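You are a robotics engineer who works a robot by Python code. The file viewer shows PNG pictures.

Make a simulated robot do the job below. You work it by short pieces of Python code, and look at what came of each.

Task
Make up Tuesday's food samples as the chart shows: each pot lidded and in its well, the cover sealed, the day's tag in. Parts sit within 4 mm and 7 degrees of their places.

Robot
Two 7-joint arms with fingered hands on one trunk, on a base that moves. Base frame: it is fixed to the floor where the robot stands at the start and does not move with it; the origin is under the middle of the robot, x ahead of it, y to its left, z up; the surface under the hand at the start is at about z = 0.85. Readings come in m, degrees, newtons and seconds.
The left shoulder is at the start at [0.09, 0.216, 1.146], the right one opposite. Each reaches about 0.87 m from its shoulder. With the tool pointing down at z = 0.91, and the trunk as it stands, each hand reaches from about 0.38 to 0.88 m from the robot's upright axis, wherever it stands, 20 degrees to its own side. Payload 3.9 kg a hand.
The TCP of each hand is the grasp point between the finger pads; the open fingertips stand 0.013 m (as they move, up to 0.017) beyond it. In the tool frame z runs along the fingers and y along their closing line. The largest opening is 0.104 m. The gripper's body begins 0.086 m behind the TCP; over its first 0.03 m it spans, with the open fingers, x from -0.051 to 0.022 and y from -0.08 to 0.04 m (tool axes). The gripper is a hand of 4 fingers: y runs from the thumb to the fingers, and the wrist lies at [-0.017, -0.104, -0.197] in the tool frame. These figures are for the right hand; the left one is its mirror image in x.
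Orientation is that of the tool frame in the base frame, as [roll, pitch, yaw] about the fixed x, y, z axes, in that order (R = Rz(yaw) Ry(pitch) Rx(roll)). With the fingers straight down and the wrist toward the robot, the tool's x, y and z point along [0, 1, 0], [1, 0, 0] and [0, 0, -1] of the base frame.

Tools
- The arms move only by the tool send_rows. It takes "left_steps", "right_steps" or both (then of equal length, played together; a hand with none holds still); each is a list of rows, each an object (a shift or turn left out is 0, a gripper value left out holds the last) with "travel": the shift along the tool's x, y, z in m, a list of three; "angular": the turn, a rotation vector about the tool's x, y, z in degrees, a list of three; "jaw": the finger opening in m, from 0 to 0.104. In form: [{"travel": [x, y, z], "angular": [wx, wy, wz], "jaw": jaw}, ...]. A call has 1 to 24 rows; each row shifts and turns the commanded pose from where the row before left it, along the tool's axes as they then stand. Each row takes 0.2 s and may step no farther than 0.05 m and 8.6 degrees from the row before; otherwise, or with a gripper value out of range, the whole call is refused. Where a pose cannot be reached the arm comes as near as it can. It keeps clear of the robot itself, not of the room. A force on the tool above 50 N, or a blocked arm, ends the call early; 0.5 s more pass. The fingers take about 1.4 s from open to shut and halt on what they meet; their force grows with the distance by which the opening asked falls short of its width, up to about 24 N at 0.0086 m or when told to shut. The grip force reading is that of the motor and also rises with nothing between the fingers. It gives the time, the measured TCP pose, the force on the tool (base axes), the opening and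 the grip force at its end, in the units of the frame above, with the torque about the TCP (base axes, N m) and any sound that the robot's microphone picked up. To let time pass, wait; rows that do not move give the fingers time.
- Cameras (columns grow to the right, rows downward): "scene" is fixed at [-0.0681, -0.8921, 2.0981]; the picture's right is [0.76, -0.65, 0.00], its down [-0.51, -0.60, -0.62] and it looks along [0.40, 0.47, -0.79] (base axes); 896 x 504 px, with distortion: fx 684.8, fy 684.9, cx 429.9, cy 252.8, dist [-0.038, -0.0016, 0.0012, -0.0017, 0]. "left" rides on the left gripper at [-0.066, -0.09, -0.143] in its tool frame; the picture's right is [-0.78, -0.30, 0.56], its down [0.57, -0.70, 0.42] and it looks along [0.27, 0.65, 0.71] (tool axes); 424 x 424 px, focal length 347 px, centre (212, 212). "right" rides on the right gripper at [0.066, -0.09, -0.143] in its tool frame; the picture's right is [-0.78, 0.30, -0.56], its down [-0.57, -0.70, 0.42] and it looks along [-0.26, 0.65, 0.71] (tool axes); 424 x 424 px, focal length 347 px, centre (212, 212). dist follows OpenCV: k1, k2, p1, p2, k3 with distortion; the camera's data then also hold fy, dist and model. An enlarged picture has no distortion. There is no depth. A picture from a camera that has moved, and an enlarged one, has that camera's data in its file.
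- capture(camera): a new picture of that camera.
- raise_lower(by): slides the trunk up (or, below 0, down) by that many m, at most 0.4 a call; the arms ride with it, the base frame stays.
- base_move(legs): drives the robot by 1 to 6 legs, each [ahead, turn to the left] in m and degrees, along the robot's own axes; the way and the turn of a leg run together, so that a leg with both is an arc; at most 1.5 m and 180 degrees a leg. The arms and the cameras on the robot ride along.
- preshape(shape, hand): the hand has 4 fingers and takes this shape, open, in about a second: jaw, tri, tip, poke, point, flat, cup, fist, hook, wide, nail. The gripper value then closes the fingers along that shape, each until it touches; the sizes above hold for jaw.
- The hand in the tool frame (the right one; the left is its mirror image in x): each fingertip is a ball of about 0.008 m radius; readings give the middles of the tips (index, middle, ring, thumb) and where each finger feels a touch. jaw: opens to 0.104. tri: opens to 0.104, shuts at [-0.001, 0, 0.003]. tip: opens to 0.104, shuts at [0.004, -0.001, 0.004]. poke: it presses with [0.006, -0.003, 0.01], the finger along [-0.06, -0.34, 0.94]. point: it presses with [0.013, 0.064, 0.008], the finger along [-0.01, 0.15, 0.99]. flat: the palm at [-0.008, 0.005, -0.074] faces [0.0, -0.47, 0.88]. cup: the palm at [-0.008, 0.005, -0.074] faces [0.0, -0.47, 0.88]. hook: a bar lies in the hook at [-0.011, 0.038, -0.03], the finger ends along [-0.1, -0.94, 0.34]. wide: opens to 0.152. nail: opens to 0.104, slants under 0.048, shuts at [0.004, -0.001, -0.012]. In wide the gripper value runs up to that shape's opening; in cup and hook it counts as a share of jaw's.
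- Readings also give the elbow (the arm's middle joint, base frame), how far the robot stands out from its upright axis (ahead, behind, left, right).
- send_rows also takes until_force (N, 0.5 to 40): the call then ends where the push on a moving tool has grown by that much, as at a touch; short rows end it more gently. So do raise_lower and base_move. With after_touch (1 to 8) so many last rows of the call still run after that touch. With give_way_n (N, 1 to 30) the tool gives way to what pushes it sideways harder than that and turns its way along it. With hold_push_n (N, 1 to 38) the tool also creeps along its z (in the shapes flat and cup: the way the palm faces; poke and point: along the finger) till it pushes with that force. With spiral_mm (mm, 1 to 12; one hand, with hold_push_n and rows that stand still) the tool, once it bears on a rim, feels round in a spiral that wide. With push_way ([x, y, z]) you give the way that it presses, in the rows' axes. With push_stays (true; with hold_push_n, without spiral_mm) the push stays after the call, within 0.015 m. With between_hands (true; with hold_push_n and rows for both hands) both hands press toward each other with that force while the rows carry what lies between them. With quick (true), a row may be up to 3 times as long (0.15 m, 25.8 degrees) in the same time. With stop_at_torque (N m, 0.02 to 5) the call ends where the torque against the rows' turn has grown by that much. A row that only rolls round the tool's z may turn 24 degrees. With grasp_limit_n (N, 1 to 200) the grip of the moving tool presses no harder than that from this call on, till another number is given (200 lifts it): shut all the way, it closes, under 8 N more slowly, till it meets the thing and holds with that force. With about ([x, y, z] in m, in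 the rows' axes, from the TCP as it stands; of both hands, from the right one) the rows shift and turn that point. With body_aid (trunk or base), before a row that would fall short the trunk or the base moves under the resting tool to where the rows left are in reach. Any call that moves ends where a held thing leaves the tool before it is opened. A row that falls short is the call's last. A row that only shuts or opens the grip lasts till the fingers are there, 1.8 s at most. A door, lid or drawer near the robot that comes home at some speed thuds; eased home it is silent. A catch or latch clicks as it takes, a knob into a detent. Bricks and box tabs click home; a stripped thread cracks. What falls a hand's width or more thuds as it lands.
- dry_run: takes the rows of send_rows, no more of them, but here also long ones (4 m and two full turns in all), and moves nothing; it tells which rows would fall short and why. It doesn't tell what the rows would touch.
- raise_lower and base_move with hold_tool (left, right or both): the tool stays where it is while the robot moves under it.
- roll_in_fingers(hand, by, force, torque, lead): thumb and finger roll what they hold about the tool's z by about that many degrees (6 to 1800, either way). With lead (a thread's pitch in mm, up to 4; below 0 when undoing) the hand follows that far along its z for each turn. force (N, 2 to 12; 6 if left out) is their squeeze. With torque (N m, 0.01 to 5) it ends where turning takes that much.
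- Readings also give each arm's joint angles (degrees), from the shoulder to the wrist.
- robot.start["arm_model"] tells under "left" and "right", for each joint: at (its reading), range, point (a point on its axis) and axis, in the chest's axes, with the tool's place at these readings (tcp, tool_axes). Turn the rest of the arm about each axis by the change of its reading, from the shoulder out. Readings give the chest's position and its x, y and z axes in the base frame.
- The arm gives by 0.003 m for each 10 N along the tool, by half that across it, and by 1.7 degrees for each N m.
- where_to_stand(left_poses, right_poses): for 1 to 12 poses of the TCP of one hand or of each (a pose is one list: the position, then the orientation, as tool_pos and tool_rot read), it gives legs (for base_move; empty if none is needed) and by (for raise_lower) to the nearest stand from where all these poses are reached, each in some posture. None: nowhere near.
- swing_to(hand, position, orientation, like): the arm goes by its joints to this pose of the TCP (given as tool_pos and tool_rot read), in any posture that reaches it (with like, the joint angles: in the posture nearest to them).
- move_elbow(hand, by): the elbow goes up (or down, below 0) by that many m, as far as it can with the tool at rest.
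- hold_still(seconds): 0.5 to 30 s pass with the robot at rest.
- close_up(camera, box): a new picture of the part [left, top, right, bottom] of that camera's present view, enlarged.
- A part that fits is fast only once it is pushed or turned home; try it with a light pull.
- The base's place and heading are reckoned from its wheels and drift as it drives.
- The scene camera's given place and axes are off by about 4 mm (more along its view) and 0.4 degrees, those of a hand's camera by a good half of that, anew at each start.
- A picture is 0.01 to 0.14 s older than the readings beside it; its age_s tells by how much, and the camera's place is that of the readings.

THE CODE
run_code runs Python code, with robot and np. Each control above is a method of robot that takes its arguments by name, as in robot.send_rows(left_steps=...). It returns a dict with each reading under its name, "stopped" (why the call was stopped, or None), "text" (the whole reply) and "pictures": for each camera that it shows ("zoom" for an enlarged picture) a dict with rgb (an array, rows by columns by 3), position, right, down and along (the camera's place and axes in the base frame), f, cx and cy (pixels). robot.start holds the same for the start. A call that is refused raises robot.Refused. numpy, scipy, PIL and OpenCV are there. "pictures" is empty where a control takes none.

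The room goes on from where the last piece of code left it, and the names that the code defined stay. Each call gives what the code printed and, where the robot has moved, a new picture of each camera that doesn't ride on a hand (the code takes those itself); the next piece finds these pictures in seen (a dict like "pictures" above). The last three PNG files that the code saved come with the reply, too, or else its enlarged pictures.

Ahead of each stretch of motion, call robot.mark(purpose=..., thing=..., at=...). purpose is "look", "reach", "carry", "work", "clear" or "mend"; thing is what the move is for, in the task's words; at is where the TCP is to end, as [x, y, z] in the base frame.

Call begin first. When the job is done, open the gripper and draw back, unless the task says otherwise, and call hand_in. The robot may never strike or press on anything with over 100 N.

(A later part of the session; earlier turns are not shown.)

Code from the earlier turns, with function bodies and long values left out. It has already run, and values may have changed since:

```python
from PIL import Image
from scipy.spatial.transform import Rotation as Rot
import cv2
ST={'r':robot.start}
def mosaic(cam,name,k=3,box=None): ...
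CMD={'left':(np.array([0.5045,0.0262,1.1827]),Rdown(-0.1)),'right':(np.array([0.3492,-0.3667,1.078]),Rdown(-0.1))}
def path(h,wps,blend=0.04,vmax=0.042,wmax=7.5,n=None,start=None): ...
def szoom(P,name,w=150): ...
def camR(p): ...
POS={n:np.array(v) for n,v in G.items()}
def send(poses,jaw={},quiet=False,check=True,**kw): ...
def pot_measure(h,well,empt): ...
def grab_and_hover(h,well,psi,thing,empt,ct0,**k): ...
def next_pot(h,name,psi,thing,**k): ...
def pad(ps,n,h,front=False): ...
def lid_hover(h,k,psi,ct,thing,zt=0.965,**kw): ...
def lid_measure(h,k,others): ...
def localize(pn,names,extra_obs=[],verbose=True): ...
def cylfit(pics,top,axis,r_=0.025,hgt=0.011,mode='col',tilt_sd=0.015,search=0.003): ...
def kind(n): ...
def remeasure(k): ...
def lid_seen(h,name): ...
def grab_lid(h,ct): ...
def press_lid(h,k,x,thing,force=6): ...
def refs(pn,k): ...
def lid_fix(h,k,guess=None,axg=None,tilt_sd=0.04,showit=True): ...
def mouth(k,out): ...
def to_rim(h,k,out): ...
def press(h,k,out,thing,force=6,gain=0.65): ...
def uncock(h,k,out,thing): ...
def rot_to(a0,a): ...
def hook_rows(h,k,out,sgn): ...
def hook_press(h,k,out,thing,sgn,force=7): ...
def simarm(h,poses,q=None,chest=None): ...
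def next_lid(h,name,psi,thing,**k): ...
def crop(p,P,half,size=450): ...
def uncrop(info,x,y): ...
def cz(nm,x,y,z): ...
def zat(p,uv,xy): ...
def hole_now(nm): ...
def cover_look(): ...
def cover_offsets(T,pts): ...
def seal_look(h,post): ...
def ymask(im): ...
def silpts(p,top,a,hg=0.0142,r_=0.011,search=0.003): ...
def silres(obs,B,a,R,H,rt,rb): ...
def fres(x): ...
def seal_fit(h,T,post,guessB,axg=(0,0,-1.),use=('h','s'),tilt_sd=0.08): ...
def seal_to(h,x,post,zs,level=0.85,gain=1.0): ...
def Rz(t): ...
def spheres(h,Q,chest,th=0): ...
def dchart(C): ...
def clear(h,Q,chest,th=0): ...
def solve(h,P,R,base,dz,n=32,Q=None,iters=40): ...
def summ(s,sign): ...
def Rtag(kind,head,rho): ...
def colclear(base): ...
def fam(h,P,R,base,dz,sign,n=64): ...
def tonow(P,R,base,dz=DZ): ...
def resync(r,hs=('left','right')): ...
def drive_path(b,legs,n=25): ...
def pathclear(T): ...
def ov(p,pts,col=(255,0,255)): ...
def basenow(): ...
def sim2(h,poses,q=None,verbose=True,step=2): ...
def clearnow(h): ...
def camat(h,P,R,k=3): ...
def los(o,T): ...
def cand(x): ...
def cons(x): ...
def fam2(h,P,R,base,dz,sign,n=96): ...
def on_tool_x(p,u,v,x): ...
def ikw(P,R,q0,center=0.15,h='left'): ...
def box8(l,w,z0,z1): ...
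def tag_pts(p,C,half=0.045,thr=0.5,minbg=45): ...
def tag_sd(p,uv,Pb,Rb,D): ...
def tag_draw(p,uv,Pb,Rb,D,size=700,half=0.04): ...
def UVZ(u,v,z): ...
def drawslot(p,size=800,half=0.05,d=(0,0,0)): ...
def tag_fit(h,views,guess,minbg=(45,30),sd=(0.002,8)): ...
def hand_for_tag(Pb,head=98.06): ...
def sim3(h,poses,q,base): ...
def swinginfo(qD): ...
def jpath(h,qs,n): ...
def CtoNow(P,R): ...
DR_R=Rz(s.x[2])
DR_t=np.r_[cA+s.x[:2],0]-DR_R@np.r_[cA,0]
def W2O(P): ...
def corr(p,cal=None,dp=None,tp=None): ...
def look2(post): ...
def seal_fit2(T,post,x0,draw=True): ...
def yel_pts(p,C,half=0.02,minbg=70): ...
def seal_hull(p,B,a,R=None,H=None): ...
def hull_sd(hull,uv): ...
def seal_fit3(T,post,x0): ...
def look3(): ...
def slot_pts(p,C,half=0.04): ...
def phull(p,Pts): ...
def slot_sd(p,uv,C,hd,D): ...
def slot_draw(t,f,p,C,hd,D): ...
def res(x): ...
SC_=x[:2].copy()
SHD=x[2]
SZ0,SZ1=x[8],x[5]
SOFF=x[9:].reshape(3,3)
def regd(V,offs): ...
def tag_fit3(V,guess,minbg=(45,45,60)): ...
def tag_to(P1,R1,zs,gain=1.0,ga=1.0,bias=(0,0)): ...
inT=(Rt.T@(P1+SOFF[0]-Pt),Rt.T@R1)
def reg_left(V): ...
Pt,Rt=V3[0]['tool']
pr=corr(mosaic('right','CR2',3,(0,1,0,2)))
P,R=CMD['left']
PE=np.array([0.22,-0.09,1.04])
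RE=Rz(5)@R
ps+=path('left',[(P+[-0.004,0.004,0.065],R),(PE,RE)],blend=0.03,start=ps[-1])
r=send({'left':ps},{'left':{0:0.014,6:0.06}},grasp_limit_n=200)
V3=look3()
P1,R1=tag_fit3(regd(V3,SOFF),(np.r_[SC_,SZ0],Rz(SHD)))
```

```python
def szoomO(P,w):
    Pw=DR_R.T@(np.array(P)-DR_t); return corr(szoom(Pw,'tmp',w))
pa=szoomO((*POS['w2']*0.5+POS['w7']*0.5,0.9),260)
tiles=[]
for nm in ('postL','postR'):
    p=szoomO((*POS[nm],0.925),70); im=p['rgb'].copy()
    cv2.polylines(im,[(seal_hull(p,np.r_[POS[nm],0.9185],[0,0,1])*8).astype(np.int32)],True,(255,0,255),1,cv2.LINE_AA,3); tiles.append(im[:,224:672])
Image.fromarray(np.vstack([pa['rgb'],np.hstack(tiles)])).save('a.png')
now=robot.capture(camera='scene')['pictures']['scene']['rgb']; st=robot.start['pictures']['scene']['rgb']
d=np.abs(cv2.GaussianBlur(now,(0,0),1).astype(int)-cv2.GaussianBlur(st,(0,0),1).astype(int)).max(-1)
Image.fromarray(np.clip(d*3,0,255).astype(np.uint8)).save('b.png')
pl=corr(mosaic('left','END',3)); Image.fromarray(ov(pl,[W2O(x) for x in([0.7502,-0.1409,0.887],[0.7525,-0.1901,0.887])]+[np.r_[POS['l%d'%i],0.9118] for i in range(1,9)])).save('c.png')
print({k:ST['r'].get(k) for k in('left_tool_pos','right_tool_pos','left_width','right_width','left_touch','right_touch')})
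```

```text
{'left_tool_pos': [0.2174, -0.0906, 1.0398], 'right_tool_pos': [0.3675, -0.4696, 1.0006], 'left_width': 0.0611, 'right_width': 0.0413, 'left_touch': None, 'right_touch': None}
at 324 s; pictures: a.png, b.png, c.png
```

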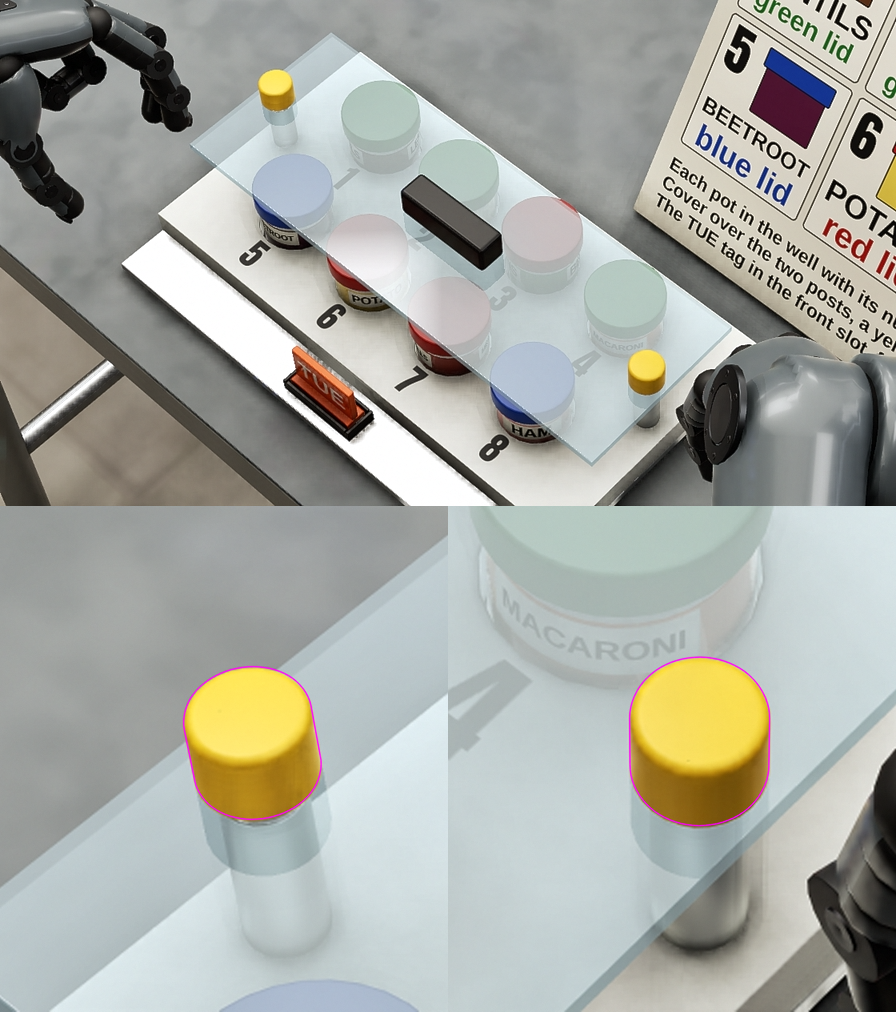

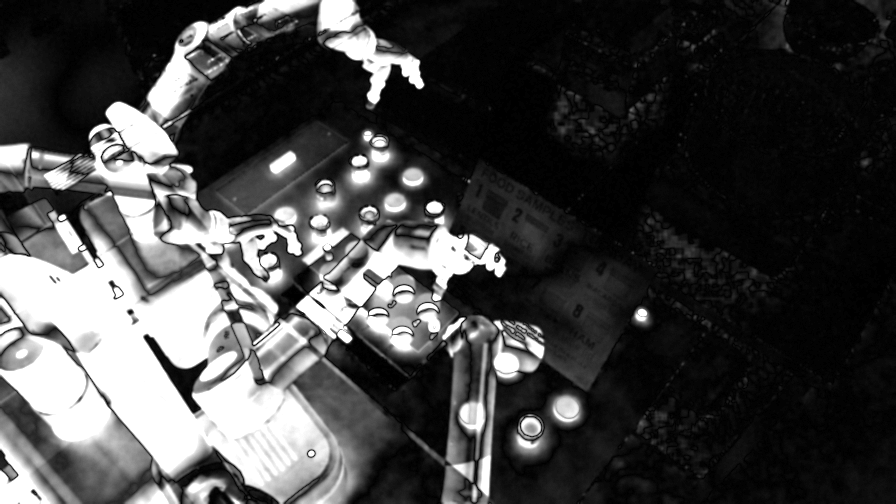

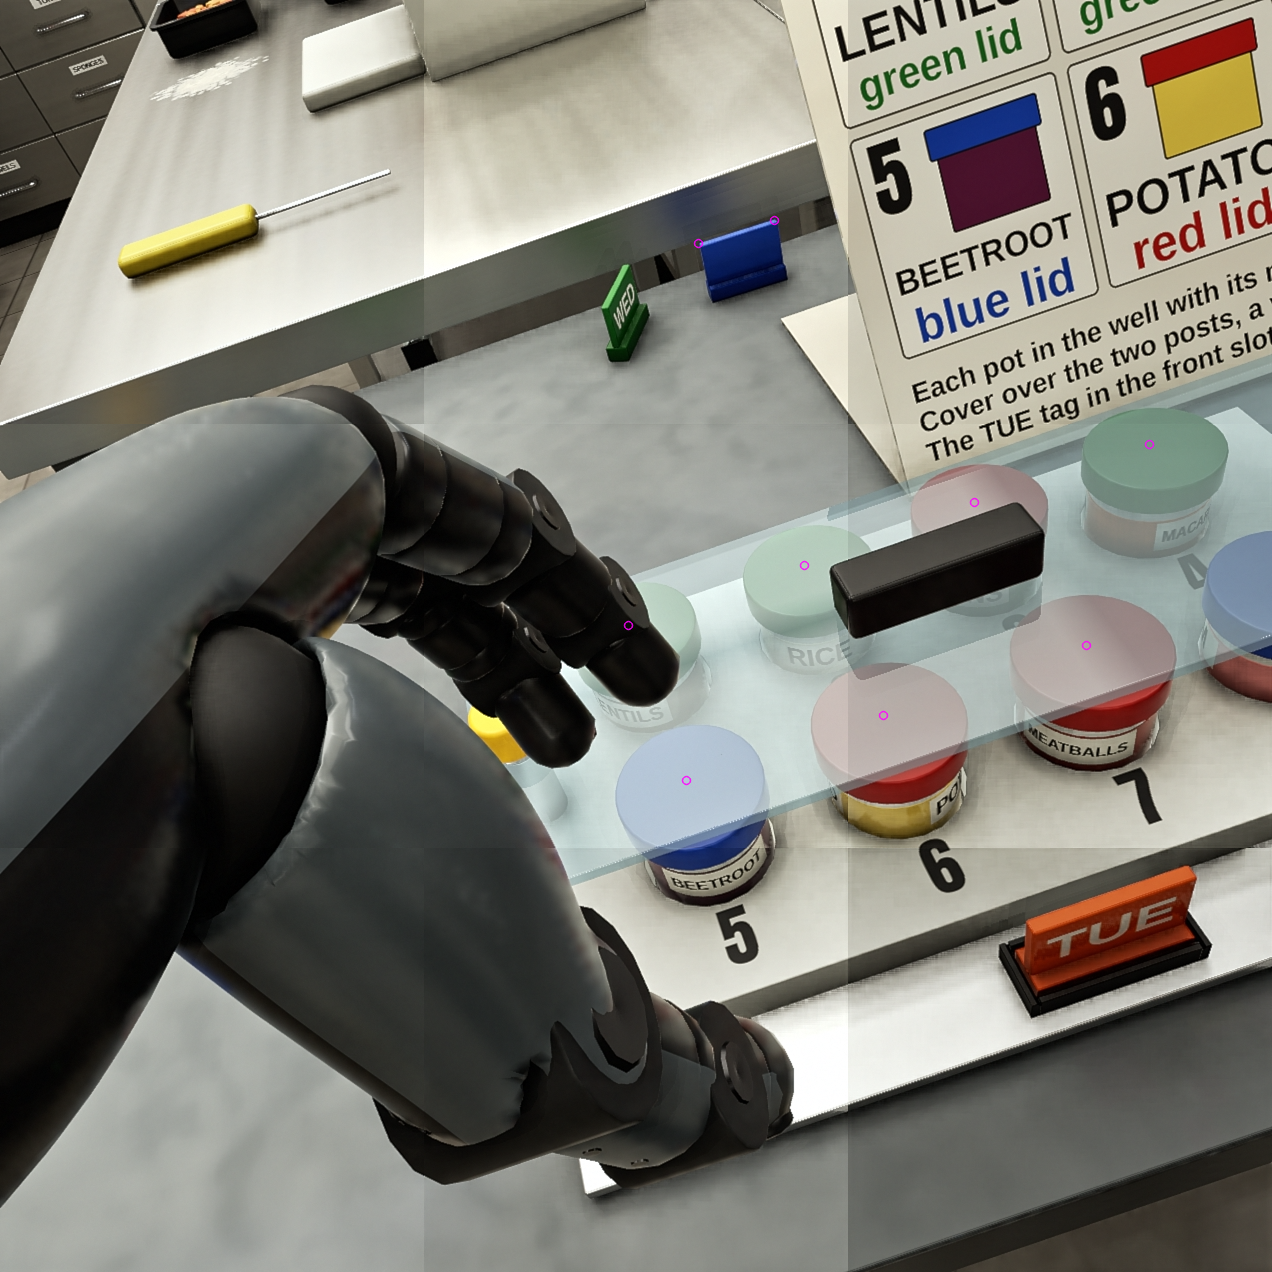

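Request:
hand_in()

```text
Handed in.
```

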